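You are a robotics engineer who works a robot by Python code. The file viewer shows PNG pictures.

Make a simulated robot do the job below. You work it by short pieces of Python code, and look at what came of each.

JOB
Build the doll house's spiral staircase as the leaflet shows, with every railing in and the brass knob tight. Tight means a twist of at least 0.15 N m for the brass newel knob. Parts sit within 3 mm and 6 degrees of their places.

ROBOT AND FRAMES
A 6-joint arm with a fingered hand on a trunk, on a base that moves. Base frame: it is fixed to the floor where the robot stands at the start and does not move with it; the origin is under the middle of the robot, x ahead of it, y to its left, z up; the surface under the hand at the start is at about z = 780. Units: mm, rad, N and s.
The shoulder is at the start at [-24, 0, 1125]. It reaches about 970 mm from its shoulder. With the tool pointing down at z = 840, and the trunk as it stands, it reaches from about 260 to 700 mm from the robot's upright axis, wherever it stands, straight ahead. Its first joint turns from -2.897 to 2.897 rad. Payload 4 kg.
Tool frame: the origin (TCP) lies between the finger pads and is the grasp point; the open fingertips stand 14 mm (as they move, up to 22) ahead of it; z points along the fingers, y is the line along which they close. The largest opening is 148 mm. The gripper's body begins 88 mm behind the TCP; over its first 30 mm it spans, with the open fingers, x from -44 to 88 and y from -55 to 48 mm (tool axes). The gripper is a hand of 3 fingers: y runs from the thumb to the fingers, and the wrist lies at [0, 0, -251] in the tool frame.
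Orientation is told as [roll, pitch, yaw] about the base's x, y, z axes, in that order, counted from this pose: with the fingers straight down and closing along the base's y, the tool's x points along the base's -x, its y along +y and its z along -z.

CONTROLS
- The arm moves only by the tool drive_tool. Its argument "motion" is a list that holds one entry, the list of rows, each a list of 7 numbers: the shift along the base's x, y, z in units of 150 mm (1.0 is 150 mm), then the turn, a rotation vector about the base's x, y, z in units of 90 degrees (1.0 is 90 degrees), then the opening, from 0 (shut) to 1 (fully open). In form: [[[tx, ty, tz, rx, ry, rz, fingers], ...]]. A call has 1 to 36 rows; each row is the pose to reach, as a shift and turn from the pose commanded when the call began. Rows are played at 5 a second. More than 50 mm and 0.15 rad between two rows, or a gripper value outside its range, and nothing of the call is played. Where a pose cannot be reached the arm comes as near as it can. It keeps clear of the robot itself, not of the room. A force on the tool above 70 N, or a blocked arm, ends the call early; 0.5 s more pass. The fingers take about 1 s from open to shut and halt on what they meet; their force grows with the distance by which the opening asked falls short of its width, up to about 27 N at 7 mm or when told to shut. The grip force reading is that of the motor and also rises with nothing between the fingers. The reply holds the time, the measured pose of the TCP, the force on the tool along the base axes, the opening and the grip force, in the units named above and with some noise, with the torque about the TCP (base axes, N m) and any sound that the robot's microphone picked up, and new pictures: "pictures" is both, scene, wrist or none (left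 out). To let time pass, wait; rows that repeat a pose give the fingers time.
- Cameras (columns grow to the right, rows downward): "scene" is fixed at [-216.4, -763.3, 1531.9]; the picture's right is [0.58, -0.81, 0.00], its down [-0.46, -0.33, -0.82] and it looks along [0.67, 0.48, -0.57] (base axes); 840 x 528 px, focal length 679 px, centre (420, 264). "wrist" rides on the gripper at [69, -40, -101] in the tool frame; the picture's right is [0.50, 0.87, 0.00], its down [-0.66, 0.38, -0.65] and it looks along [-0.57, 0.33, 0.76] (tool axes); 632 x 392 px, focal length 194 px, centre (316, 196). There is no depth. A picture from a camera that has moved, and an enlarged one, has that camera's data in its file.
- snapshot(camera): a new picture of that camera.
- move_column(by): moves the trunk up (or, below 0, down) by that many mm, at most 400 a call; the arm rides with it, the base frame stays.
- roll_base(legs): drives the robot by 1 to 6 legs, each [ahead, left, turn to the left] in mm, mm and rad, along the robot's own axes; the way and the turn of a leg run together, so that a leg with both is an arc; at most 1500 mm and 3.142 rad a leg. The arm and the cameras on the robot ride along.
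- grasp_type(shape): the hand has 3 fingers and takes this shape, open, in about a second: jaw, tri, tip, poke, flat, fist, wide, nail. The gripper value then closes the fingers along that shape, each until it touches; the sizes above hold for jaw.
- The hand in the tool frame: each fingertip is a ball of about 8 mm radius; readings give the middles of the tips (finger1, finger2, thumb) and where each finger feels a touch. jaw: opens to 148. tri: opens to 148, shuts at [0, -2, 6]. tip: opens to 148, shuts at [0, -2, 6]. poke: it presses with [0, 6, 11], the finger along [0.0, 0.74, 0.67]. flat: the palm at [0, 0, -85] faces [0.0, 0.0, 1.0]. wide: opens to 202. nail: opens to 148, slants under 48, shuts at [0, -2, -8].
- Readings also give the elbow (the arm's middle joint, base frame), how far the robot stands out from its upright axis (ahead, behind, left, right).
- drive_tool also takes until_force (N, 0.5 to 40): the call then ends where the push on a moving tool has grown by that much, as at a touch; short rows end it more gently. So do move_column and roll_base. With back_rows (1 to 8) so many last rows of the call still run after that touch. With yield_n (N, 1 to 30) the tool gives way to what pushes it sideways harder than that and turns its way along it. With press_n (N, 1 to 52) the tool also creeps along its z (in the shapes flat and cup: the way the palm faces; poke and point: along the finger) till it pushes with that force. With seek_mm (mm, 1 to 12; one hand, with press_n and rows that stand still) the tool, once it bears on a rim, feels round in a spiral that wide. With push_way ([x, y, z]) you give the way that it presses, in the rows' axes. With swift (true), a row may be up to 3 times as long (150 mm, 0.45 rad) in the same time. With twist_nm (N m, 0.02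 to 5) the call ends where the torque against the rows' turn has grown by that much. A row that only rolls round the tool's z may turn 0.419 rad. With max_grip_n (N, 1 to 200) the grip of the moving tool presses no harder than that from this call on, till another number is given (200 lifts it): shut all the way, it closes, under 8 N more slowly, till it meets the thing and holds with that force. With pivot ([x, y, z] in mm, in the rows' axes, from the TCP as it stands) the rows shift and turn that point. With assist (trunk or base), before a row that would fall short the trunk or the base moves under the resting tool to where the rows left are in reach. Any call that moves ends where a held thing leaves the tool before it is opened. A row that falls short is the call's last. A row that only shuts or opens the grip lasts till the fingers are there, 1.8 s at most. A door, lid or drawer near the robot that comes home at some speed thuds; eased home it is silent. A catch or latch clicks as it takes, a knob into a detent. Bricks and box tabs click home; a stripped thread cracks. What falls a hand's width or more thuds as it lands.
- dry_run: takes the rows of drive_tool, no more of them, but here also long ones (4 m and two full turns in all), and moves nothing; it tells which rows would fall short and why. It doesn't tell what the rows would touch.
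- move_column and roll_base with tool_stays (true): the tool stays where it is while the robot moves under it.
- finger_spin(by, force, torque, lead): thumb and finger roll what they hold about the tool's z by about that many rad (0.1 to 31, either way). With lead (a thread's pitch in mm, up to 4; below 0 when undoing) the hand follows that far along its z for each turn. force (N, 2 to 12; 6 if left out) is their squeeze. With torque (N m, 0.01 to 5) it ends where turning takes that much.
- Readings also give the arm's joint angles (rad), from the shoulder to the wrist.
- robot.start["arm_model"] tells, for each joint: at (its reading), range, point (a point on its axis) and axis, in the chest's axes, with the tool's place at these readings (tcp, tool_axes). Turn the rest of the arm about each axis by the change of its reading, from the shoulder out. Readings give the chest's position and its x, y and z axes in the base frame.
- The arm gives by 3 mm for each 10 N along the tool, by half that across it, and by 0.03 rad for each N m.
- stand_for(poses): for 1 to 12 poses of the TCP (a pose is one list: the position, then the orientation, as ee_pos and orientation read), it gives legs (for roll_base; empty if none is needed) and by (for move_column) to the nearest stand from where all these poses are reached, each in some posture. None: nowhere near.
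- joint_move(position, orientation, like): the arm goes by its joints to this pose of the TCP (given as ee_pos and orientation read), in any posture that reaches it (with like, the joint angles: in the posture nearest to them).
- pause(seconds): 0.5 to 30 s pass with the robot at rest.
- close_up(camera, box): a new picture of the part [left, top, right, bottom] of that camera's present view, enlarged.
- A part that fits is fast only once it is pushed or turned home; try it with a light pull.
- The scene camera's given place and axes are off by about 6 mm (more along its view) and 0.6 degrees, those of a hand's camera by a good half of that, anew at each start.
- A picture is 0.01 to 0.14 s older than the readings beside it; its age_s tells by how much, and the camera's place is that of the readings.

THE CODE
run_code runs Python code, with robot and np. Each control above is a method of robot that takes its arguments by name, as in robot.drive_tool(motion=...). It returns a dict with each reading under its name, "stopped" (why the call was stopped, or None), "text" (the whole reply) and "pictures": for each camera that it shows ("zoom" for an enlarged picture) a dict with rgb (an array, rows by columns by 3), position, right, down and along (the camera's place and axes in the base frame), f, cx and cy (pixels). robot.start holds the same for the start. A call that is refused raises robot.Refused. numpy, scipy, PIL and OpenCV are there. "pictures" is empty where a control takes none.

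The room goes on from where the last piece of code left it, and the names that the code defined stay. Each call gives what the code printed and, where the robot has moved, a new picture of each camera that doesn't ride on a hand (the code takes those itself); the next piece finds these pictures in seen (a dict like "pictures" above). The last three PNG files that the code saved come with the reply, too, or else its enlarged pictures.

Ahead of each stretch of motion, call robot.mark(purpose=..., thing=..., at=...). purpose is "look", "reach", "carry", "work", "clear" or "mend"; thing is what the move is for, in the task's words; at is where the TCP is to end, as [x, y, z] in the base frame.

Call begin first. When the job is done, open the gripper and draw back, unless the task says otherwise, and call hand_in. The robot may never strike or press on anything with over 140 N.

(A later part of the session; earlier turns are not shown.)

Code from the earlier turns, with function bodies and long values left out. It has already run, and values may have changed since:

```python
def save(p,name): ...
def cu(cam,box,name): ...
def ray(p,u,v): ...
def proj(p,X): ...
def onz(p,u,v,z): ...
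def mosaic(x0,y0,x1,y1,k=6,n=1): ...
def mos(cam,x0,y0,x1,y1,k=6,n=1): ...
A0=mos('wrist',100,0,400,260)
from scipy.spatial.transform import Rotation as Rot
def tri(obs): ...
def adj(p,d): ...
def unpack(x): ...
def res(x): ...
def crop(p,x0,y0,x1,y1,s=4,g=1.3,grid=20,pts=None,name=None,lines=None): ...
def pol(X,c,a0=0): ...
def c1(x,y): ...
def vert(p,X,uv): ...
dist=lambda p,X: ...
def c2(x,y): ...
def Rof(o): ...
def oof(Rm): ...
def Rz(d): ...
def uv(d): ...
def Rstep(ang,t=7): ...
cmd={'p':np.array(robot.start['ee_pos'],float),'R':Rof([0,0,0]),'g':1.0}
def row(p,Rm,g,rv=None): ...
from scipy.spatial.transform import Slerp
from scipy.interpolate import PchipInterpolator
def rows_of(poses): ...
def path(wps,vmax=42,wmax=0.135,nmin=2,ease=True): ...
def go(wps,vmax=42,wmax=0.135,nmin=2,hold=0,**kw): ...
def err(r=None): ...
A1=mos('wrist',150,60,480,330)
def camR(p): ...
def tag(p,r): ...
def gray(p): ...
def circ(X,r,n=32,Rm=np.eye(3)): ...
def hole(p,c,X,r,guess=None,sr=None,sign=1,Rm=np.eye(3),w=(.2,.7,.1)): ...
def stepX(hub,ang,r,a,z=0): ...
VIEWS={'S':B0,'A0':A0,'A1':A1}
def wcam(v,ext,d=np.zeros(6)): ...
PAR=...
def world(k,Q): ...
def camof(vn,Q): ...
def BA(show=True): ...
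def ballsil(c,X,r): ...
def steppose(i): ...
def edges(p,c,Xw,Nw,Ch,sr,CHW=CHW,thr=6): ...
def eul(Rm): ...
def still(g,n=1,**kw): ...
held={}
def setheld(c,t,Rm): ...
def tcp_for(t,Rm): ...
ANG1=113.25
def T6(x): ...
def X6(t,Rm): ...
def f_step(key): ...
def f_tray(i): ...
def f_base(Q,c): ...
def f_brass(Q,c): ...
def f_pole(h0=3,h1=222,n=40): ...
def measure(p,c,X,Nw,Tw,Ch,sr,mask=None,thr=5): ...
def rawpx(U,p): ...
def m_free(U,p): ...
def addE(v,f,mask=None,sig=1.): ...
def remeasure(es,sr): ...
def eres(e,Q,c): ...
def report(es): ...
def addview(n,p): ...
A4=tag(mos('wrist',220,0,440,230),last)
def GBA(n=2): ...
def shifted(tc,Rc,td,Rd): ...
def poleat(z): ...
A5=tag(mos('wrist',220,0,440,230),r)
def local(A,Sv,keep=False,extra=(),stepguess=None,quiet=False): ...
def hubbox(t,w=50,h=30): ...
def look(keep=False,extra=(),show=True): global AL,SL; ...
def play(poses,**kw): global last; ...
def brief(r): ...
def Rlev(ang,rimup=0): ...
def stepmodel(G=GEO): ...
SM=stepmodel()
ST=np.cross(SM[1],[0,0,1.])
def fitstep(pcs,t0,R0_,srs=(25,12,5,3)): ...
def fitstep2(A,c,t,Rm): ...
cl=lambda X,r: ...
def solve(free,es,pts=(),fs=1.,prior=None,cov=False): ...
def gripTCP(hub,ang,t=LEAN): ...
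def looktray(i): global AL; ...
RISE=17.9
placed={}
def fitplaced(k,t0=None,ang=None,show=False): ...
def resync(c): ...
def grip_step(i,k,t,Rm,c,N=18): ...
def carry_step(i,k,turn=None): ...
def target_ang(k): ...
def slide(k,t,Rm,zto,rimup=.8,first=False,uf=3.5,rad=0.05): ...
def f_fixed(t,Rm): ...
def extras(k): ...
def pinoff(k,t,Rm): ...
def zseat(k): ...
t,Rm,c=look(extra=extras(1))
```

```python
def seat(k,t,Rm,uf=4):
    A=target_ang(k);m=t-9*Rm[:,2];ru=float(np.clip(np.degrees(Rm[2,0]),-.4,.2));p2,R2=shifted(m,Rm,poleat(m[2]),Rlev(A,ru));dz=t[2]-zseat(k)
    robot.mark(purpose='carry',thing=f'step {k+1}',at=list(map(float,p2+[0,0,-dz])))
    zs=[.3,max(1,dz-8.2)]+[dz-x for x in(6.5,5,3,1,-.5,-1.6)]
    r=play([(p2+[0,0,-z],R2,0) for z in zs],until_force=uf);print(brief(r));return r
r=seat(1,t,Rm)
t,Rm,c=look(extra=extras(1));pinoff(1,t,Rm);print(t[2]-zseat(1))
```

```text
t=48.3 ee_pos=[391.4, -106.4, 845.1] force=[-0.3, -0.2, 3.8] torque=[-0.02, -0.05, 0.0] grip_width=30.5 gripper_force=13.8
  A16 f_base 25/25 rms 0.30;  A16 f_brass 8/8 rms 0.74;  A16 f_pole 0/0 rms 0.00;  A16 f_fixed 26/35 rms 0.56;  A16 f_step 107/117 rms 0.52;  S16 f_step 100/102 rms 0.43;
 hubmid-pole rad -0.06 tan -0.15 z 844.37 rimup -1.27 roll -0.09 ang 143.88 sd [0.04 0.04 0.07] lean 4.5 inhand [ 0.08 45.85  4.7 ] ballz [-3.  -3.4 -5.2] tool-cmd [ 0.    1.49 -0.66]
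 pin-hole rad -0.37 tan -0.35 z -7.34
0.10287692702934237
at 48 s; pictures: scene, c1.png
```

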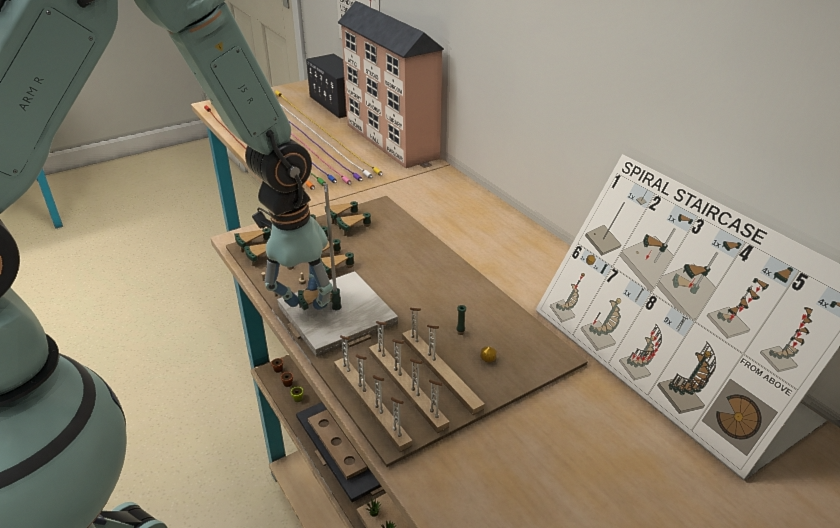

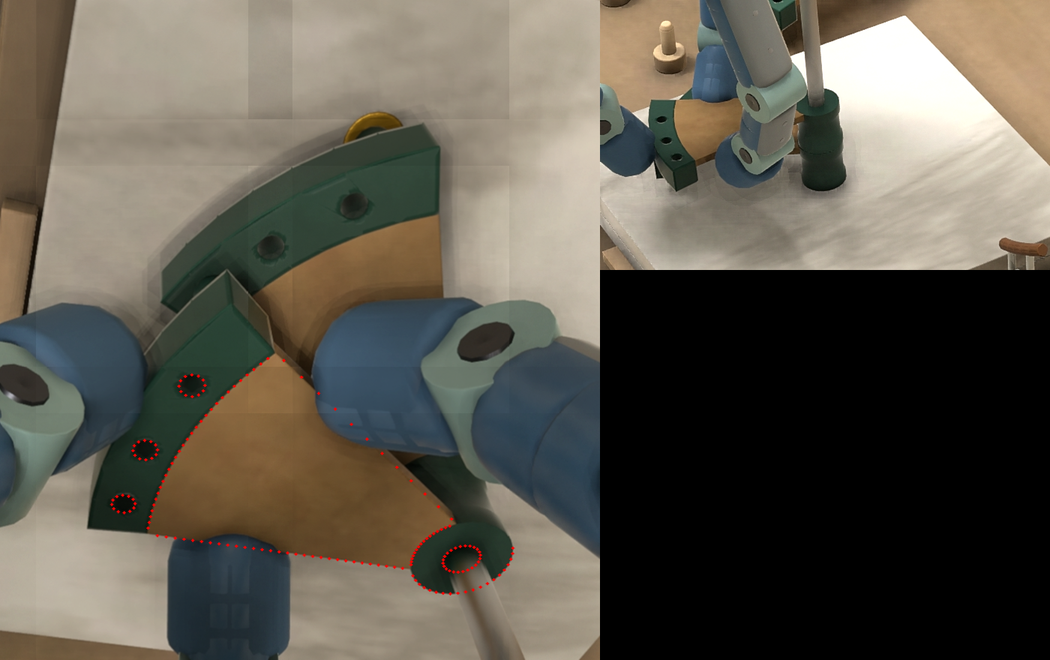

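```python
def toolcam(v): return wcam(dict(v,tp=np.zeros(3),tR=np.eye(3)),PAR['ext'])
def jointpos(v,uvp,phi,w):
    c=toolcam(v);d=ray(c,*uvp);e=uv(phi);n=np.cross([0,0,1],e);n*=np.sign(n@c['position'])
    s=(w-n@c['position'])/(n@d);X=c['position']+s*d;return round(X@e,1),round(X[2],1)
for nm,v,L in(('open148',A0,[((451,756),-90,9),((378,1065),-90,11)]),('47',A1,[((1774,734),30,11),((1452,560),30,9),((268,716),-90,11),((661,616),-90,9)]),('31',A5,[((944,956),30,9),((331,1014),-90,9)])):
    print(nm,[jointpos(v,*q) for q in L])
A4big=dict(A4,cx=(316-200)*6-.5,cy=(196-60)*6-.5);print([jointpos(A4big,*q) for q in[((1365,750),30,11),((1062,592),30,9),((450,657),-90,9)]])
```

```text
open148 [(np.float64(77.5), np.float64(-17.2)), (np.float64(65.2), np.float64(-49.1))]
47 [(np.float64(55.9), np.float64(-45.3)), (np.float64(46.4), np.float64(-12.3)), (np.float64(57.6), np.float64(-44.8)), (np.float64(39.8), np.float64(-15.8))]
31 [(np.float64(38.9), np.float64(-11.7)), (np.float64(31.9), np.float64(-15.4))]
[(np.float64(50.7), np.float64(-43.4)), (np.float64(38.9), np.float64(-11.0)), (np.float64(31.9), np.float64(-15.9))]
at 48 s; pictures: none, as the robot has not moved
```

```python
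from scipy.spatial import cKDTree
def seg(a,b,ra,rb,n): return [np.r_[np.array(a)*(1-f)+np.array(b)*f,ra*(1-f)+rb*f] for f in np.linspace(0,1,n)]
def handspheres(g):
    r=(g*148+16)/2;L=[];lab=[]
    for phi in(30,150,-90):
        e=uv(phi);tip=e*(r+1.5)+[0,0,5];dj=e*(r+15*(1-g))+[0,0,-13.5];mj=e*min(.6*r+38,68)+[0,0,-45];bs=e*33+[0,0,-88]
        q=seg(tip,dj,9.7,10.5,4);L+=q;lab+=['tip']*len(q);q=seg(dj,mj,10.5,13,5)[1:]+seg(mj,bs,13,13,6)[1:];L+=q;lab+=['finger']*len(q)
    for z,R_ in((-103,48),(-120,47),(-140,40),(-165,37),(-195,52),(-225,55),(-255,62)):
        for a_ in range(0,360,30): L.append(np.r_[uv(a_)[:2]*(R_-15),z,15]);lab.append('palm' if z>-150 else 'wrist')
        L.append(np.r_[0,0,z-10,25]);lab.append('palm')
    q=seg([73,-42,-108],[40,-23,-125],20,12,3);L+=q;lab+=['cam']*3
    return np.array(L),lab
_st=np.array([r_*uv(a_)+[0,0,z] for r_ in(53,61.4) for a_ in np.linspace(-21,21,9) for z in(0,-9.7)]+[r_*uv(a_*16.8)+3.8*a_*uv(np.sign(a_)*106.8)*np.sign(a_) for r_ in np.arange(12,52,4) for a_ in(-1,-.5,0,.5,1)]+[8.4*uv(a_)+[0,0,z] for a_ in range(0,360,30) for z in(0,-9,-18)]+[56.8*uv(-15)+[0,0,z] for z in(-14,-19,-25)])
# railing in its own frame: origin midway between the feet at seat level, x outward, y uphill
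def railpts():
    L=[[0,s*6.43,z] for s in(-1,1) for z in np.arange(0,58+4*s,3)]
    for a_ in np.linspace(-14,14,11): L.append([56.8*np.cos(np.radians(a_))-56.43,56.8*np.sin(np.radians(a_)),62+a_*.597])
    return np.array(L,float)
_rl=railpts()
intray=set(range(2,10));railtray={}
_r0=(world('r0a',PAR)+world('r0b',PAR))/2;_r4=(world('r4a',PAR)+world('r4b',PAR))/2;_r8=(world('r8a',PAR)+world('r8b',PAR))/2;_r9=(world('r9a',PAR)+world('r9b',PAR))/2
for j in range(10): railtray[j]=(np.r_[(_r0+(j//4)*(_r8-_r0)/2+(j%4)*(_r9-_r8))[:2],803.5],Rz(158.3))
railplaced={};OTHER={'sleeve':np.array([[512.,-326,z] for z in range(795,850,4)]),'knob':np.array([PAR['knob']-[0,0,z] for z in(0,10,20)])}
def obstacles(skip=()):
    O={'pole':(np.array([poleat(z) for z in np.arange(810,1046,3.)]),3)}
    for i in intray:
        h,an=steppose(i);O[f'tray{i}']=(_st@Rz(an).T+h,0)
    for k,(t,Rm) in placed.items(): O[f'step{k+1}']=(_st@Rm.T+t,0)
    for j,(t,Rm) in railtray.items(): O[f'rtray{j}']=(_rl@Rm.T+t,2.2)
    for j,(t,Rm) in railplaced.items(): O[f'rail{j+1}']=(_rl@Rm.T+t,2.2)
    for k,v in OTHER.items(): O[k]=(v,{'sleeve':8,'knob':13}[k])
    return {k:v for k,v in O.items() if k not in skip}
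def clearance(poses,heldpts=None,skip=(),lim=8,start=None):
    O=obstacles(skip);al=[start or (cmd['p'],cmd['R'],cmd['g'])]+list(poses);out={}
    trees={k:cKDTree(v[0]) for k,v in O.items()}
    for j in range(len(al)-1):
        rv=Rot.from_matrix(al[j+1][1]@al[j][1].T).as_rotvec();n=max(1,int(np.linalg.norm(al[j+1][0]-al[j][0])/6))
        for f in np.arange(1,n+1)/n:
            p=al[j][0]+f*(al[j+1][0]-al[j][0]);Rm=Rot.from_rotvec(f*rv).as_matrix()@al[j][1];g=al[j][2]+f*(al[j+1][2]-al[j][2])
            Sp,lab=handspheres(max(g,held.get('g',0) if heldpts is not None else 0))
            if heldpts is not None: Sp=np.vstack([Sp,np.c_[heldpts@held['R'].T+held['t'],np.zeros(len(heldpts))]]);lab=lab+['held']*len(heldpts)
            X=Sp[:,:3]@Rm.T+p
            for k,tr in trees.items():
                d=tr.query(X)[0]-Sp[:,3]-O[k][1]
                for i in np.where(d<lim)[0]:
                    key=(k,lab[i])
                    if key not in out or d[i]<out[key][0]: out[key]=(round(float(d[i]),1),j)
    return out
placed[1]=(t,Rm);LEAN=7.
def gripTCP(hub,ang,t=None):
    t=t or LEAN;Rg=Rstep(ang,t);C=hub+44.2*uv(ang)+[0,0,-0.6-12.5*np.sin(np.radians(t))];return C-6*Rg[:,2],Rg
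G44=44/148
def polar(R_,th,z): return np.r_[(PAR['base'][:3]+R_*uv(th))[:2],z]
def leave_plan(k,i):
    """from placed step k to the grasp of tray step i"""
    A=ANG1+30*k;hub,an=steppose(i);pg,Rg=gripTCP(hub,an);p0=cmd['p'].copy();z0=p0[2]
    d=pg-PAR['base'][:3];thg=np.degrees(np.arctan2(d[1],d[0]))
    wps=[(p0+2*uv(A)+[0,0,16],Rstep(A,6),G44)]
    if k<=5:
        ths=np.linspace(A,thg,max(3,int((A-thg)/35)+2))[:-1]
        for n,th in enumerate(ths):
            f=n/len(ths);wps.append((polar((78 if n==0 else 100+30*f),th-(4 if n==0 else 0),max(z0+30,870)),Rstep(A+(an-A)*min(1,f*1.3),7),G44))
    else:
        ths=np.linspace(A,thg+360,max(3,int((thg+360-A)/35)+2))[:-1];A_=A if k<8 else A-360
        for n,th in enumerate(ths):
            f=n/len(ths);wps.append((polar((82 if n==0 else 140+40*f),th+(4 if n==0 else 0),z0+30-f*f*(z0-880)*.6),Rstep(A_+(an-A_)*min(1,f*1.1),7),G44))
    wps+=[(pg+[0,0,42]-8*d/np.linalg.norm(d)*[1,1,0],Rg,G44),(pg+[0,0,20],Rg,G44),(pg,Rg,G44)]
    return wps
def leave(k,i,dry=False):
    c0=dict(cmd);cmd['g']=G44;wps=leave_plan(k,i);ps=path(wps,vmax=36);print(len(ps),clearance(ps));cmd.update(c0)
    if dry: return ps
    robot.mark(purpose='clear',thing=f'step {k+1}',at=list(map(float,wps[0][0])))
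    r=still(G44,1)
    robot.mark(purpose='reach',thing=f'step {k+2}',at=list(map(float,wps[-1][0])))
    r=play(ps);print(brief(r));return r
c_=c;cmd['p']=cmd['p']+[0,1.3,-1.3]
leave(1,2,dry=True);
```

```text
10 {('pole', 'palm'): (6.0, 0), ('step2', 'tip'): (5.0, 0), ('tray2', 'tip'): (4.4, 9), ('tray3', 'tip'): (4.0, 9)}
at 48 s; pictures: none, as the robot has not moved
```

```python
class Halt(Exception): pass
def need(ok,msg):
    if not ok: raise Halt(msg)
def grip_step(i,k,t,Rm,c,C,N=18):
    pg,Rg=gripTCP(t,np.degrees(X6(t,Rm)[5]));d=pg-c['tp']
    need(np.linalg.norm(d)<3.5,f'grasp offset {d}')
    ps=[(cmd['p']+d,cmd['R'],39/148)] if (np.linalg.norm(d[:2])>1.0 or abs(d[2])>.6) else []
    q=ps[0] if ps else (cmd['p'].copy(),cmd['R'],0)
    r=play(ps+[(q[0],q[1],0)],max_grip_n=N);print(brief(r),r.get('touch'))
    if r['gripper_force']<8: r=still(0,1);print(brief(r))
    need(28<r['grip_width']<34 and r['gripper_force']>8,'grip')
    t,Rm,c,C=looktray(i)
    h,an=steppose(i);resync(dict(tp=h-Rz(an)@held['R'].T@held['t'],tR=Rz(an)@held['R'].T));intray.discard(i);held['g']=31/148;return t,Rm,c
def carry_plan(i,k):
    PT=world('pt',PAR);A=target_ang(k);h,an=steppose(i);turn=A-an-(360 if k>=8 else 0)
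    h0=dict(held);held['t']=held['t']+[0,1.0,-1.1];held['R']=held['R']@Rot.from_euler('y',.8,degrees=True).as_matrix()
    pe,Re=tcp_for(PT+[0,0,RISE+5],Rlev(A,.6))
    p0=cmd['p'].copy();ps=[(p0+[0,0,6],cmd['R'],0),(p0+[0,0,20],cmd['R'],0)]
    d=h-PT;d[2]=0;L=np.linalg.norm(d);e=d/L
    wps=[tcp_for(np.r_[h[:2],h[2]+70],Rz(an+turn*.1))+(0,),tcp_for(PT+e*max(L*.8,min(L,130))+[0,0,-50],Rz(an+turn*.45))+(0,),tcp_for(PT+e*L*.45+[0,0,52],Rz(an+turn*.8))+(0,),tcp_for(PT+e*6+[0,0,38],Rz(an+turn*.99))+(0,),(pe,Re,0)]
    c0=dict(cmd);cmd.update(p=ps[-1][0]);ps+=path(wps);cmd.update(c0);held.update(h0)
    return ps
def carry_step(i,k):
    ps=carry_plan(i,k);cl=clearance(ps,_st);print(len(ps),cl);need(all(v[0]>2 for v in cl.values()),'clearance')
    dr=robot.dry_run(motion=[rows_of(ps)])['text'];need(dr.startswith('every row'),dr)
    robot.mark(purpose='carry',thing=f'step {k+1}',at=list(map(float,ps[-1][0])))
    r=play(ps+[ps[-1]]);print(brief(r));need(not r['stopped'],'stopped');return r
def state(t,Rm): 
    m=t-9*Rm[:,2];return np.linalg.norm((m-poleat(m[2]))[:2]),np.degrees(Rm[2,0])
def fetch(k,i):
    global t,Rm,c
    r=leave(k-1,i);need(not r['stopped'],'stopped')
    t,Rm,c,C=looktray(i);fitplaced(k-1)
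    t,Rm,c=grip_step(i,k,t,Rm,c,C)
    carry_step(i,k);t,Rm,c=look(extra=extras(k));resync(c)
def thread(k):
    global t,Rm,c
    need(state(t,Rm)[0]<3.5 and t[2]>world('pt',PAR)[2]+RISE+1,'hover')
    r=slide(k,t,Rm,world('pt',PAR)[2]-18,first=True,uf=3,rimup=.7);t,Rm,c=look(extra=extras(k));need(not r['stopped'],'stopped on entry');resync(c)
def lower(k):
    global t,Rm,c
    need(state(t,Rm)[0]<.6,'state')
    r=slide(k,t,Rm,zseat(k)+7+2.2,rimup=.4);t,Rm,c=look(extra=extras(k));d=pinoff(k,t,Rm);need(not r['stopped'],'stopped sliding');resync(c)
def finish(k):
    global t,Rm,c
    d=pinoff(k,t,Rm);need(np.linalg.norm(d[:2])<2 and d[2]>0.3,'pin')
    r=seat(k,t,Rm);t,Rm,c=look(extra=extras(k));pinoff(k,t,Rm);print('above seat',round(t[2]-zseat(k),2));need(abs(t[2]-zseat(k))<.7,'not seated');resync(c);placed[k]=(t,Rm)
try: fetch(2,2);thread(2);lower(2);finish(2)
except Halt as e: print('HALT',e)
```

```text
10 {('pole', 'palm'): (6.0, 0), ('step2', 'tip'): (5.0, 0), ('tray2', 'tip'): (4.4, 9), ('tray3', 'tip'): (4.0, 9)}
t=51.6 ee_pos=[459.8, 99.2, 815.8] force=[-0.2, 0.2, 0.0] torque=[-0.01, -0.02, 0.0] grip_width=45.0 gripper_force=0.1
 tray 2 {'n': 149, 'tot': 165} centre in step frame [44.3   1.26 -4.07] ballz [-2.6 -2.5 -7.1] tilt [ -0.04  -0.01 158.15] inhand [ 1.06 44.47  7.51]
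  tmpS f_step 150/151 rms 0.33;
 placed 2: h 35.99 (18.00) ang 143.97 (nom 143.25) rimup -0.91 roll -0.37 [-0.08  0.07]
t=52.9 ee_pos=[461.2, 99.5, 821.1] force=[-0.4, 0.6, 2.2] torque=[-0.06, -0.03, 0.01] grip_width=36.7 gripper_force=4.3 [[14.0, 9.2, 8.9], [-14.6, 10.0, 11.1], [0.1, -17.9, 4.7]]
t=53.6 ee_pos=[461.2, 99.6, 823.0] force=[-1.0, 0.9, 5.4] mean force=[-1.21, 0.7, 5.07] torque=[-0.01, -0.1, 0.02] grip_width=34.8 gripper_force=4.7
HALT grip
at 54 s; pictures: scene, c1.png
```

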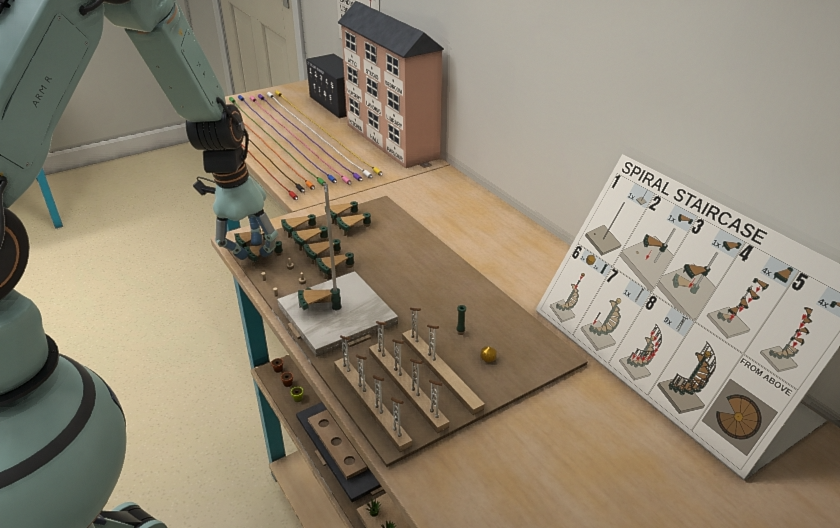

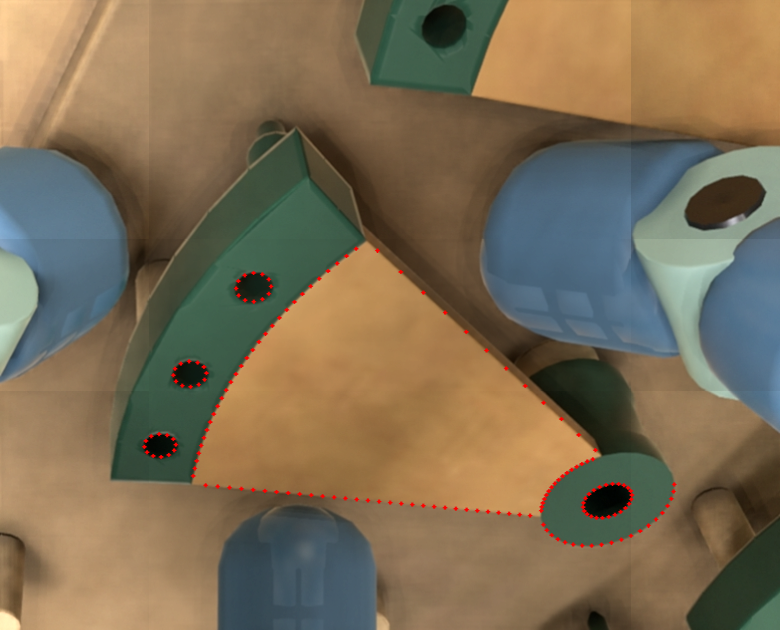

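```python
print(cmd['p'],gripTCP(*steppose(2))[0])
t,Rm,c,C=looktray(2)
robot.mark(purpose='mend',thing='step 3',at=list(map(float,gripTCP(*steppose(2))[0])))
q=cmd['p']+[0,0,-1.9]
r=play([(cmd['p'].copy(),cmd['R'],42/148)]+[(q,cmd['R'],42/148)]*3);print(brief(r),cmd['p'])
t,Rm,c,C=looktray(2)
```

```text
[461.72332333  99.49822214 821.20496123] [461.14608807  98.38774182 819.23405467]
 tray 2 {'n': 123, 'tot': 139} centre in step frame [44.52 -0.94  1.43] ballz [ 3.   2.9 -1.6] tilt [ -0.15   0.09 159.54] inhand [-0.05 43.98 13.12]
t=56.0 ee_pos=[461.3, 99.1, 818.8] force=[0.8, -0.7, 0.1] mean force=[0.09, 0.13, -0.33] torque=[-0.01, -0.01, -0.01] grip_width=42.9 gripper_force=0.1 [461.72332333  99.49822214 819.30496123]
 tray 2 {'n': 143, 'tot': 162} centre in step frame [43.03 -1.06 -2.53] ballz [-1.  -1.  -5.5] tilt [ -0.14   0.05 159.74] inhand [-0.04 43.02  8.89]
at 56 s; pictures: scene, c1.png
```

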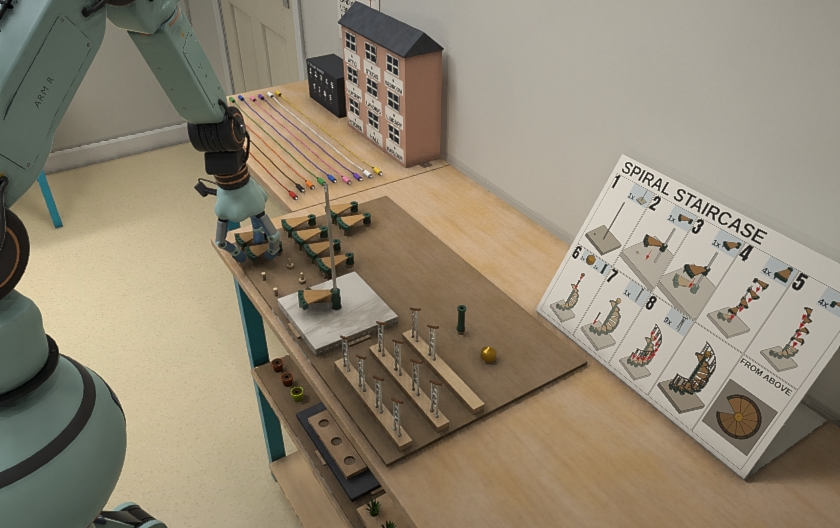

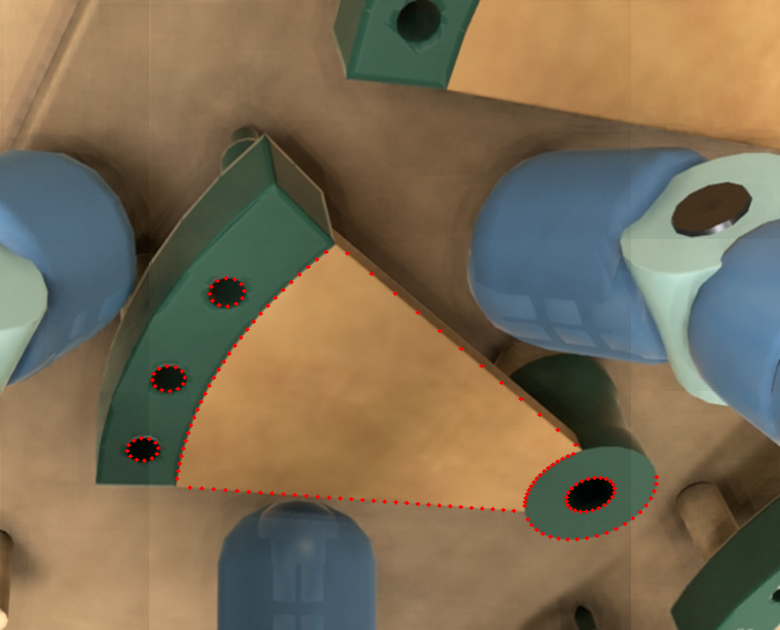

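```python
def path(wps,vmax=42,wmax=0.135,nmin=2,ease=True):
    W=[(cmd['p'],cmd['R'],cmd['g'])]+[(np.array(p,float),Rm,g) for p,Rm,g in wps]
    c=[0]
    for i in range(1,len(W)):
        da=Rot.from_matrix(W[i][1]@W[i-1][1].T).magnitude()
        c.append(c[-1]+max(np.linalg.norm(W[i][0]-W[i-1][0])/vmax,da/wmax,abs(W[i][2]-W[i-1][2])/0.25,1e-3))
    c=np.array(c);Pp=PchipInterpolator(c,np.array([w[0] for w in W])) if len(W)>2 else (lambda s:W[0][0]+(W[1][0]-W[0][0])*s/c[-1])
    Sl=Slerp(c,Rot.from_matrix([w[1] for w in W]))
    n=max(nmin,int(np.ceil(c[-1]+(2.8 if c[-1]>2 else 1.5))))
    while True:
        w=np.ones(n)
        if n>=6: w[0]=.5;w[1]=.9;w[-3]=.7;w[-2]=.35;w[-1]=.12
        elif n>=3: w[0]=.7;w[-2]=.7;w[-1]=.25
        s=np.minimum(np.cumsum(w)/w.sum()*c[-1],c[-1])
        out=[(np.array(Pp(x)),Sl(x).as_matrix(),float(np.interp(x,c,[q[2] for q in W]))) for x in s]
        al=[W[0]]+out
        if all(np.linalg.norm(al[i+1][0]-al[i][0])<49 and Rot.from_matrix(al[i+1][1]@al[i][1].T).magnitude()<0.147 for i in range(n)): return out
        n+=1
def leave(k,i,dry=False):
    c0=dict(cmd);cmd['g']=G44;wps=leave_plan(k,i);ps=path(wps,vmax=36);cl=clearance(ps);print(len(ps),cl);cmd.update(c0)
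    dr=robot.dry_run(motion=[rows_of(ps[:36])])['text']
    if dry: print(dr);return ps
    need(all(v[0]>1 for v in cl.values()),'clearance');need(dr.startswith('every row'),dr)
    robot.mark(purpose='clear',thing=f'step {k+1}',at=list(map(float,wps[0][0])))
    r=still(G44,1)
    robot.mark(purpose='reach',thing=f'step {k+2}',at=list(map(float,wps[-1][0])))
    r=play(ps+[ps[-1]]*2);print(brief(r));return r
def grip_step(i,k,t,Rm,c,C,N=18):
    pg,Rg=gripTCP(t,np.degrees(X6(t,Rm)[5]));d=pg-c['tp'];d[2]=-1.2-(C[2]+1.47)
    need(np.linalg.norm(d)<3.5,f'grasp offset {d}')
    Rn=Rg if Rot.from_matrix(Rg@c['tR'].T).magnitude()>.015 else cmd['R']
    ps=[(cmd['p']+d,Rn,39/148)] if (np.linalg.norm(d[:2])>1.0 or abs(d[2])>.7) else []
    q=ps[0] if ps else (cmd['p'].copy(),cmd['R'],0)
    r=play(ps+[(q[0],q[1],0)],max_grip_n=N);print(brief(r),r.get('touch'))
    need(r['force'][2]<2,'pressing')
    if r['gripper_force']<8: r=still(0,1);print(brief(r))
    need(28<r['grip_width']<34 and r['gripper_force']>8,'grip')
    t,Rm,c,C=looktray(i)
    h,an=steppose(i);a_=np.degrees(X6(t,Rm)[5]);resync(dict(tp=h-Rz(a_)@held['R'].T@held['t'],tR=Rz(a_)@held['R'].T));intray.discard(i);held['g']=31/148;return t,Rm,c
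try:
    robot.mark(purpose='reach',thing='step 3',at=list(map(float,cmd['p'])))
    t,Rm,c=grip_step(2,2,t,Rm,c,C);carry_step(2,2);t,Rm,c=look(extra=extras(2));resync(c)
    thread(2);lower(2);finish(2)
except Halt as e: print('HALT',e)
```

```text
t=57.0 ee_pos=[461.0, 98.3, 818.8] force=[-0.5, 0.8, -0.4] torque=[0.01, 0.03, -0.01] grip_width=31.6 gripper_force=12.8 [[14.1, 8.5, 5.6], [-14.3, 9.2, 6.0], [-1.1, -18.3, 6.9]]
 tray 2 {'n': 136, 'tot': 156} centre in step frame [43.22 -0.   -2.14] ballz [-0.6 -0.6 -5.2] tilt [ -0.09   0.   160.17] inhand [ 0.13 43.15  9.33]
15 {('pole', 'held'): (5.6, 14)}
t=60.4 ee_pos=[380.6, -126.1, 1070.4] force=[-0.5, 0.2, 0.1] torque=[0.02, -0.01, 0.0] grip_width=31.8 gripper_force=12.5
  A17 f_base 83/83 rms 0.27;  A17 f_brass 7/9 rms 1.03;  A17 f_pole 42/43 rms 0.41;  A17 f_fixed 49/69 rms 0.65;  A17 f_fixed 125/140 rms 0.47;  A17 f_step 133/140 rms 0.50;  S17 f_step 84/86 rms 0.42;
 hubmid-pole rad 1.67 tan -1.36 z 1067.65 rimup 0.99 roll -0.10 ang 173.54 sd [0.07 0.08 0.08] lean 5.6 inhand [-0.71 45.32  7.93] ballz [-1.9 -1.8 -6. ] tool-cmd [-2.39  2.42 -0.84]
STOP stopped in row 11: the force on the tool changed by as much as was ask t=63.1 ee_pos=[381.6, -129.9, 1050.5] force=[-2.3, -0.4, -0.5] torque=[0.0, 0.02, -0.02] grip_width=32.3 gripper_force=16.1
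  A18 f_base 79/79 rms 0.26;  A18 f_brass 7/9 rms 1.06;  A18 f_pole 37/39 rms 0.42;  A18 f_fixed 53/63 rms 0.67;  A18 f_fixed 123/135 rms 0.45;  A18 f_step 127/137 rms 0.50;  S18 f_step 85/87 rms 0.34;
 hubmid-pole rad -0.09 tan 0.06 z 1048.68 rimup -1.57 roll 0.75 ang 174.57 sd [0.07 0.08 0.08] lean 5.6 inhand [-0.2  45.16  5.35] ballz [-2.7 -3.2 -5.5] tool-cmd [ 0.14 -0.6  -1.6 ]
HALT stopped on entry
at 63 s; pictures: scene, c1.png
```

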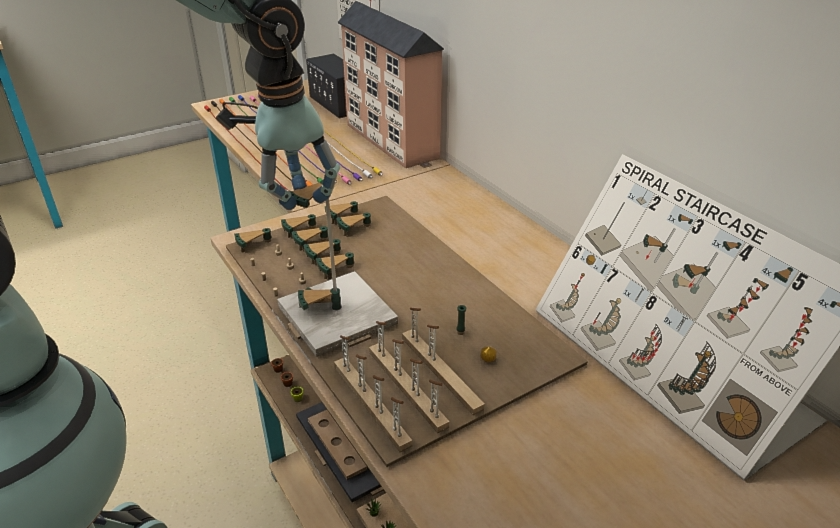

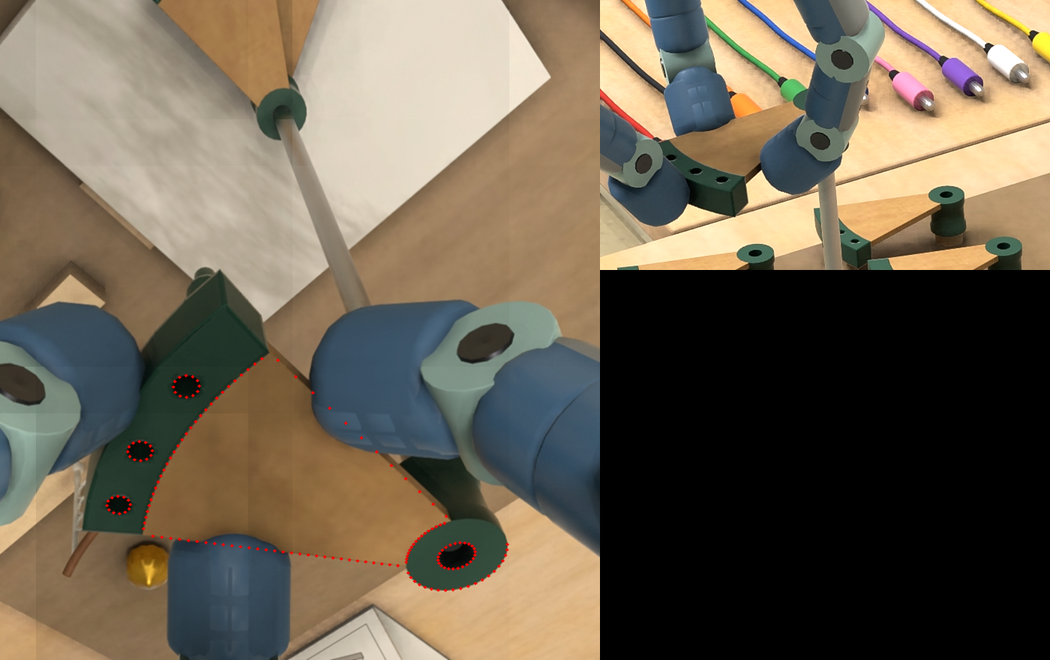

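```python
resync(c);k=2;A=target_ang(k);m=t-9*Rm[:,2]
p2,R2=shifted(m,Rm,poleat(m[2])+.5*uv(A),Rlev(A,-.5))
robot.mark(purpose='carry',thing='step 3',at=list(map(float,p2+[0,0,-185])))
r=play([(p2,R2,0)]*3);print(brief(r))
t,Rm,c=look(extra=extras(k));resync(c)
```

```text
t=64.1 ee_pos=[382.3, -128.5, 1051.3] force=[-0.4, -0.1, 0.1] mean force=[-1.89, -0.24, -0.18] torque=[0.0, 0.02, 0.01] grip_width=32.3 gripper_force=13.2
  A19 f_base 78/78 rms 0.22;  A19 f_brass 6/10 rms 1.09;  A19 f_pole 36/36 rms 0.43;  A19 f_fixed 45/62 rms 0.60;  A19 f_fixed 121/134 rms 0.43;  A19 f_step 125/137 rms 0.47;  S19 f_step 87/91 rms 0.33;
 hubmid-pole rad -0.22 tan 0.10 z 1048.67 rimup -0.34 roll 0.39 ang 173.48 sd [0.07 0.08 0.08] lean 4.9 inhand [-0.62 45.18  5.94] ballz [-2.3 -3.1 -5.5] tool-cmd [0.7  0.22 0.3 ]
at 64 s; pictures: scene, c1.png
```

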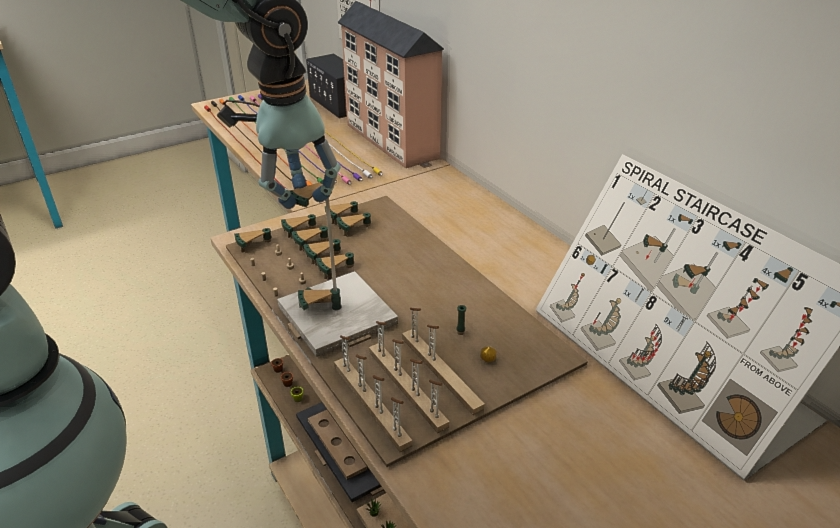

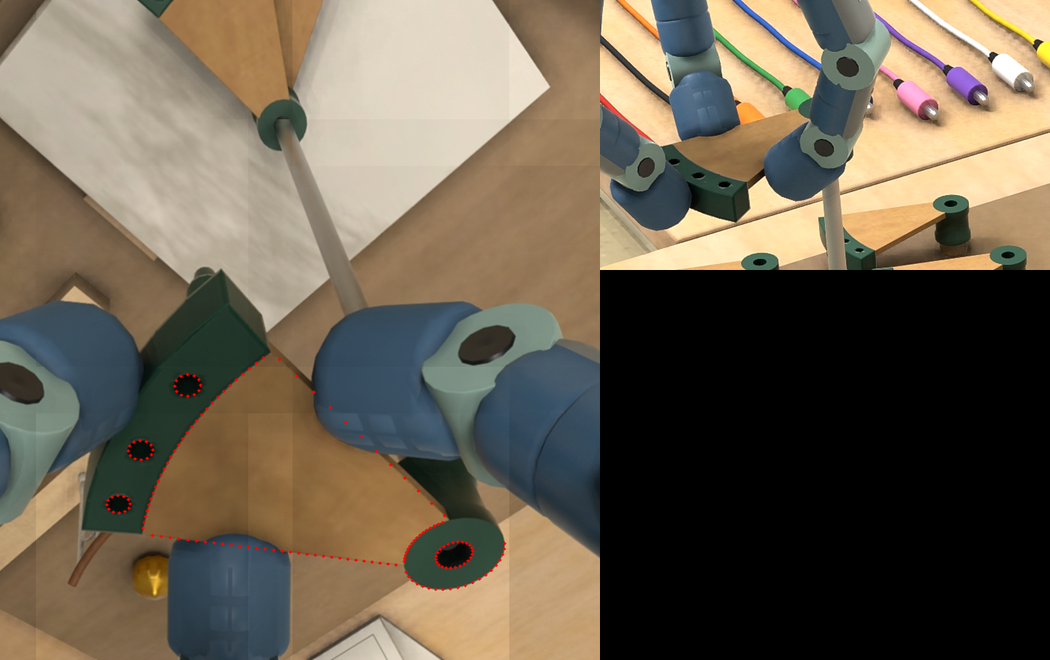

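```python
try:
    r=slide(k,t,Rm,world('pt',PAR)[2]-22,rimup=0.1,rad=.3,uf=3);t,Rm,c=look(extra=extras(k));need(not r['stopped'],'stopped');resync(c)
    need(np.hypot(*r['force'][:2])<1.5,'side force')
    lower(2);finish(2)
except Halt as e: print('HALT',e)
```

```text
t=65.7 ee_pos=[383.1, -127.9, 1025.6] force=[1.2, 0.1, 0.2] torque=[0.01, 0.03, -0.04] grip_width=31.9 gripper_force=12.3
  A20 f_base 71/71 rms 0.25;  A20 f_brass 6/9 rms 0.83;  A20 f_pole 25/27 rms 0.40;  A20 f_fixed 47/58 rms 0.56;  A20 f_fixed 119/130 rms 0.48;  A20 f_step 107/119 rms 0.52;  S20 f_step 86/89 rms 0.31;
 hubmid-pole rad -0.01 tan -0.11 z 1023.72 rimup -0.50 roll -0.23 ang 173.38 sd [0.07 0.09 0.08] lean 4.6 inhand [-0.73 45.51  5.49] ballz [-2.5 -3.1 -5.3] tool-cmd [-0.02  0.58 -0.18]
t=72.3 ee_pos=[382.2, -128.7, 872.5] force=[-0.4, 0.2, -0.8] torque=[0.04, -0.04, 0.0] grip_width=32.6 gripper_force=12.9
  A21 f_base 35/35 rms 0.31;  A21 f_brass 8/10 rms 0.87;  A21 f_pole 0/0 rms 0.00;  A21 f_fixed 34/42 rms 0.62;  A21 f_fixed 31/36 rms 0.49;  A21 f_step 111/122 rms 0.51;  S21 f_step 108/114 rms 0.39;
 hubmid-pole rad -0.00 tan -0.15 z 871.79 rimup 0.02 roll 0.07 ang 174.88 sd [0.05 0.05 0.08] lean 3.4 inhand [-0.22 45.07  5.01] ballz [-2.6 -3.2 -5. ] tool-cmd [ 0.41 -0.74  0.03]
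 pin-hole rad -0.05 tan 0.80 z 3.44
 pin-hole rad -0.05 tan 0.80 z 3.44
t=74.1 ee_pos=[382.8, -128.1, 863.3] force=[0.2, 0.3, 0.7] torque=[-0.01, -0.04, 0.0] grip_width=32.6 gripper_force=13.0
  A22 f_base 32/32 rms 0.31;  A22 f_brass 2/7 rms 1.06;  A22 f_pole 0/0 rms 0.00;  A22 f_fixed 34/40 rms 0.53;  A22 f_fixed 21/24 rms 0.81;  A22 f_step 113/123 rms 0.55;  S22 f_step 105/113 rms 0.48;
 hubmid-pole rad -0.06 tan -0.14 z 862.10 rimup -0.61 roll 0.23 ang 174.03 sd [0.05 0.05 0.08] lean 3.4 inhand [ 0.03 45.06  4.31] ballz [-2.9 -3.6 -4.9] tool-cmd [0.01 0.01 0.69]
 pin-hole rad -0.29 tan -0.05 z -6.88
above seat -0.22
at 74 s; pictures: scene, c1.png
```

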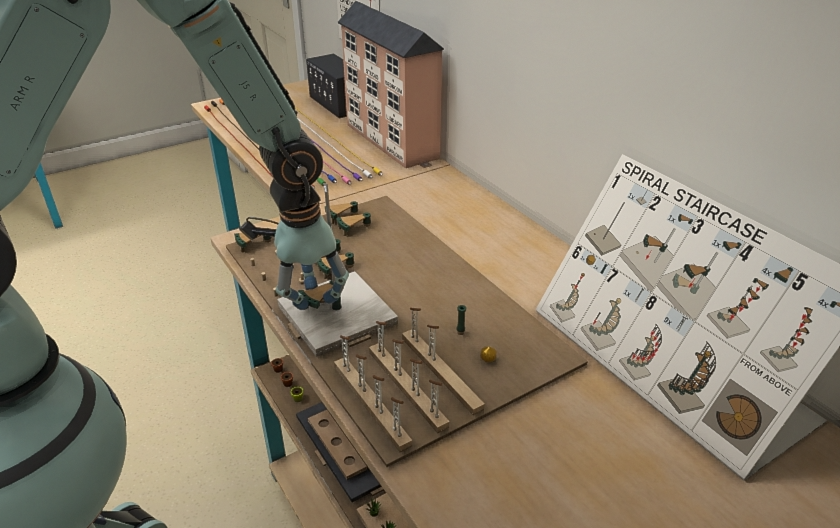

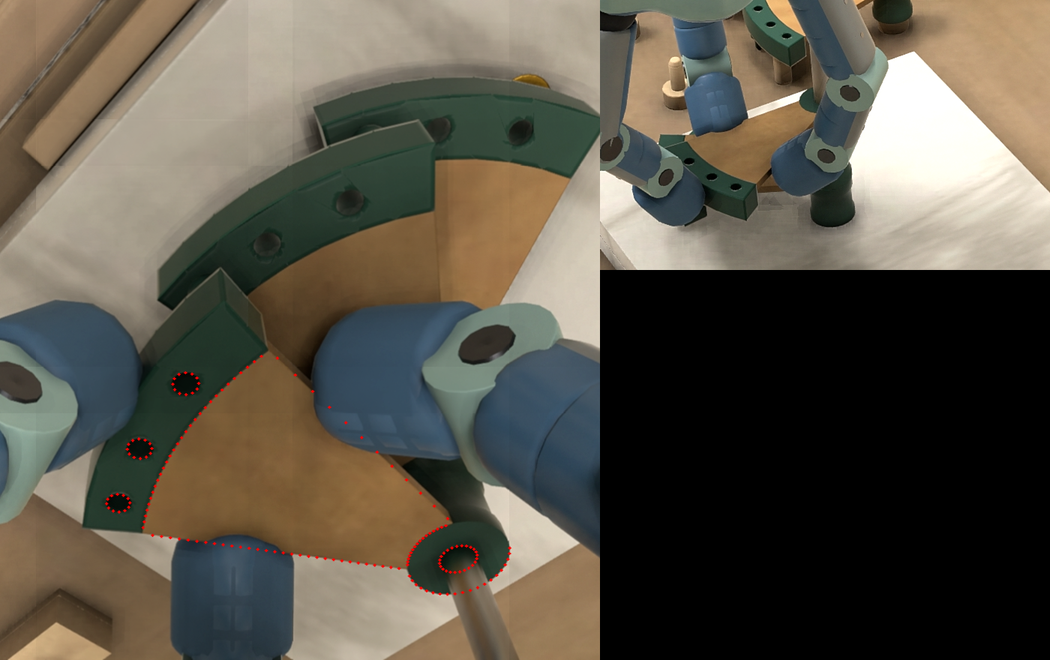

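```python
LEAN=8.
def slide(k,t,Rm,zto,rimup=.8,first=False,uf=3.5,rad=0.05):
    lean=np.degrees(np.arccos(-cmd['R'][2,2]));rimup=max(-.6,min(rimup,np.degrees(Rm[2,0])+lean-5))
    A=target_ang(k);m=t-9*Rm[:,2];p2,R2=shifted(m,Rm,poleat(m[2])+rad*uv(A),Rlev(A,rimup));dz=t[2]-zto
    drift=(poleat(zto)-poleat(t[2]))*[1,1,0]
    zs=([0,.3,1.5,3.5,6,9] if first else [2]);zs+=list(np.arange(zs[-1]+(4 if first else 5),dz-1.5,4 if first else 5))+[dz]
    ps=[(p2+drift*z/dz+[0,0,-z],R2,0) for z in zs]
    if len(ps)>36: ps=[ps[0]]+[ps[j] for j in np.linspace(1,len(ps)-1,35).round().astype(int)]
    r=play(ps,until_force=uf);print(brief(r));return r
def extras(k): return [(f_fixed(*placed[j]),m_free,) for j in range(max(0,k-2),k)]
try:
    fetch(3,3)
    last=robot.pause(seconds=0.8);print(brief(last));t,Rm,c=look(extra=extras(3));resync(c)
except Halt as e: print('HALT',e)
```

```text
14 {('pole', 'palm'): (3.9, 0), ('step3', 'tip'): (5.3, 0), ('tray3', 'tip'): (4.3, 13)}
t=78.6 ee_pos=[480.0, 150.6, 817.7] force=[-0.2, 1.3, 0.0] mean force=[0.21, 0.27, 0.07] torque=[0.01, 0.03, -0.03] grip_width=45.4 gripper_force=0.1
 tray 3 {'n': 139, 'tot': 159} centre in step frame [44.05  0.67 -2.6 ] ballz [-0.8 -1.  -6. ] tilt [ -0.04   0.02 158.14] inhand [ 0.71 43.98  9.63]
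  tmpS f_step 152/156 rms 0.32;
 placed 3: h 53.87 (17.96) ang 174.06 (nom 173.25) rimup -1.00 roll 0.17 [-0.05  0.03]
t=79.7 ee_pos=[480.0, 150.4, 817.8] force=[0.2, 0.0, -0.3] mean force=[-0.19, -0.01, 0.26] torque=[-0.02, 0.04, 0.02] grip_width=33.3 gripper_force=11.1 [[14.9, 10.4, 5.4], [-14.0, 10.0, 6.3], [0.2, -17.8, 5.2]]
 tray 3 {'n': 141, 'tot': 161} centre in step frame [44.13  0.69 -2.36] ballz [-0.6 -0.8 -5.7] tilt [  0.11  -0.01 158.78] inhand [ 1.13 44.01  9.84]
17 {('pole', 'held'): (5.6, 16)}
t=83.7 ee_pos=[387.7, -151.4, 1071.0] force=[-0.1, 0.7, -0.4] torque=[0.03, -0.02, 0.02] grip_width=31.8 gripper_force=17.9
  A23 f_base 89/89 rms 0.34;  A23 f_brass 1/3 rms 0.53;  A23 f_pole 38/42 rms 0.34;  A23 f_fixed 36/46 rms 0.50;  A23 f_fixed 129/141 rms 0.43;  A23 f_step 122/132 rms 0.42;  S23 f_step 111/116 rms 0.48;
 hubmid-pole rad -2.53 tan 0.63 z 1069.17 rimup -0.14 roll 0.56 ang 203.05 sd [0.08 0.07 0.06] lean 6.8 inhand [-0.22 46.4   7.8 ] ballz [-1.9 -2.5 -6.3] tool-cmd [ 0.77  1.34 -0.29]
t=84.5 ee_pos=[387.6, -151.4, 1070.9] force=[-0.7, -0.4, 0.2] mean force=[-0.29, 0.39, -0.01] torque=[-0.02, 0.04, 0.01] grip_width=31.5 gripper_force=18.2
  A24 f_base 89/89 rms 0.31;  A24 f_brass 1/3 rms 0.01;  A24 f_pole 38/41 rms 0.42;  A24 f_fixed 33/43 rms 0.48;  A24 f_fixed 124/138 rms 0.40;  A24 f_step 124/131 rms 0.40;  S24 f_step 114/119 rms 0.49;
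 hubmid-pole rad -2.84 tan 0.72 z 1068.79 rimup 0.27 roll 0.43 ang 203.12 sd [0.08 0.07 0.06] lean 6.7 inhand [-0.2  46.76  8.11] ballz [-1.9 -2.4 -6.5] tool-cmd [ 0.02 -0.1  -0.1 ]
at 85 s; pictures: scene, c1.png
```

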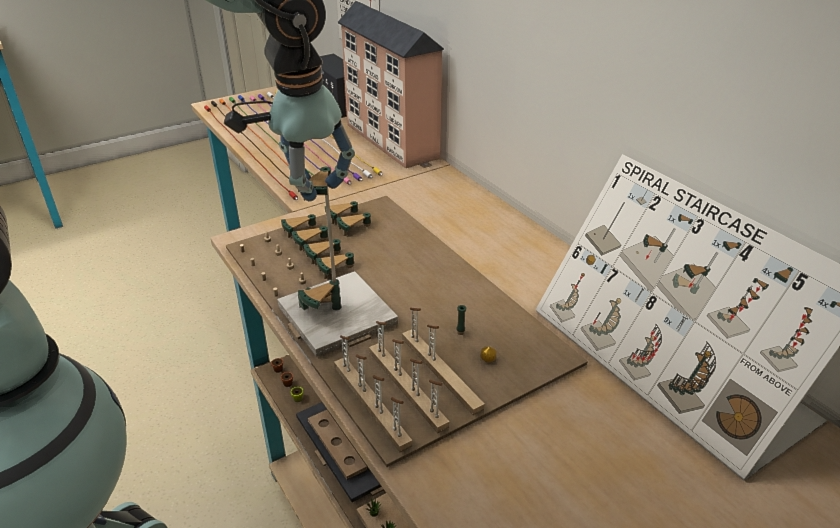

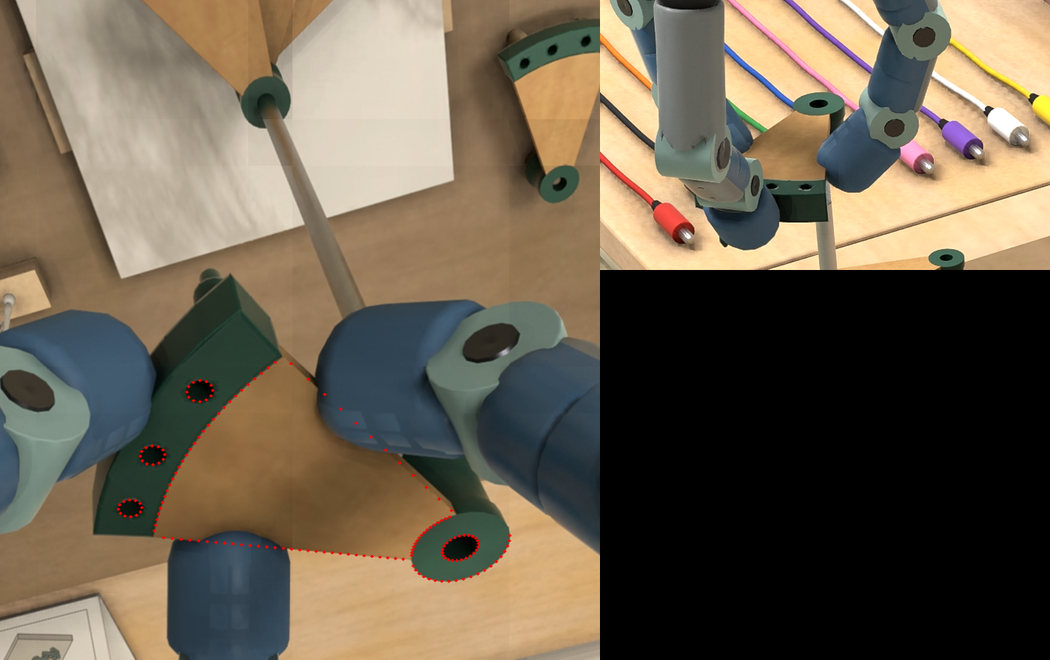

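```python
def approach(k):
    global t,Rm,c
    need(state(t,Rm)[0]<5 and t[2]>world('pt',PAR)[2]+RISE+1,'hover')
    if state(t,Rm)[0]<.8: return
    A=target_ang(k);m=t-9*Rm[:,2];p2,R2=shifted(m,Rm,poleat(m[2]),Rlev(A,.6));dz=max(0,t[2]-(world('pt',PAR)[2]+RISE+2))
    r=play([(cmd['p']*.3+p2*.7+[0,0,-dz*.4],R2,0),(p2+[0,0,-dz],R2,0),(p2+[0,0,-dz],R2,0)]);print(brief(r))
    t,Rm,c=look(extra=extras(k));resync(c)
def thread(k):
    global t,Rm,c
    need(state(t,Rm)[0]<1.5,'hover')
    r=slide(k,t,Rm,world('pt',PAR)[2]-18,first=True,uf=3,rimup=.7,rad=.1);t,Rm,c=look(extra=extras(k));resync(c);need(not r['stopped'],'stopped on entry')
try: approach(3);thread(3);lower(3);finish(3)
except Halt as e: print('HALT',e)
```

```text
t=85.2 ee_pos=[384.4, -152.5, 1068.0] force=[0.7, -0.4, 0.0] torque=[0.03, -0.01, -0.01] grip_width=31.5 gripper_force=18.2
  A25 f_base 85/85 rms 0.32;  A25 f_brass 2/2 rms 1.13;  A25 f_pole 38/41 rms 0.40;  A25 f_fixed 36/45 rms 0.54;  A25 f_fixed 132/141 rms 0.49;  A25 f_step 126/131 rms 0.46;  S25 f_step 115/118 rms 0.46;
 hubmid-pole rad -0.05 tan 0.11 z 1064.82 rimup 0.46 roll -0.10 ang 204.33 sd [0.08 0.07 0.06] lean 6.7 inhand [-0.03 46.86  8.18] ballz [-1.9 -2.4 -6.6] tool-cmd [ 0.07 -0.38 -0.6 ]
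t=88.2 ee_pos=[384.2, -151.5, 1030.6] force=[-0.7, -0.3, -0.8] torque=[0.01, 0.0, 0.02] grip_width=31.7 gripper_force=17.7
  A26 f_base 71/71 rms 0.37;  A26 f_brass 1/2 rms 1.00;  A26 f_pole 21/22 rms 0.43;  A26 f_fixed 31/41 rms 0.42;  A26 f_fixed 134/139 rms 0.52;  A26 f_step 109/117 rms 0.51;  S26 f_step 111/114 rms 0.51;
 hubmid-pole rad -0.07 tan 0.15 z 1027.01 rimup 1.41 roll -0.36 ang 203.25 sd [0.08 0.08 0.07] lean 6.2 inhand [-0.79 47.29  8.43] ballz [-2.1 -2.3 -7. ] tool-cmd [-0.42  0.57  0.05]
STOP stopped in row 10: the force on the tool changed by as much as was ask t=90.8 ee_pos=[385.3, -152.6, 991.1] force=[-0.4, -0.7, 0.8] torque=[-0.02, -0.03, -0.03] grip_width=32.5 gripper_force=17.8
  A27 f_base 62/62 rms 0.30;  A27 f_brass 2/2 rms 0.96;  A27 f_pole 11/11 rms 0.46;  A27 f_fixed 25/35 rms 0.48;  A27 f_fixed 137/144 rms 0.56;  A27 f_step 108/122 rms 0.46;  S27 f_step 103/113 rms 0.46;
 hubmid-pole rad -0.15 tan 0.11 z 989.95 rimup -1.33 roll -0.29 ang 204.09 sd [0.07 0.07 0.06] lean 7.3 inhand [-0.84 47.13  6.91] ballz [-2.8 -2.7 -6.5] tool-cmd [ 0.29  0.03 -0.02]
 pin-hole rad -0.55 tan -0.13 z 102.49
HALT stopped sliding
at 91 s; pictures: scene, c1.png
```

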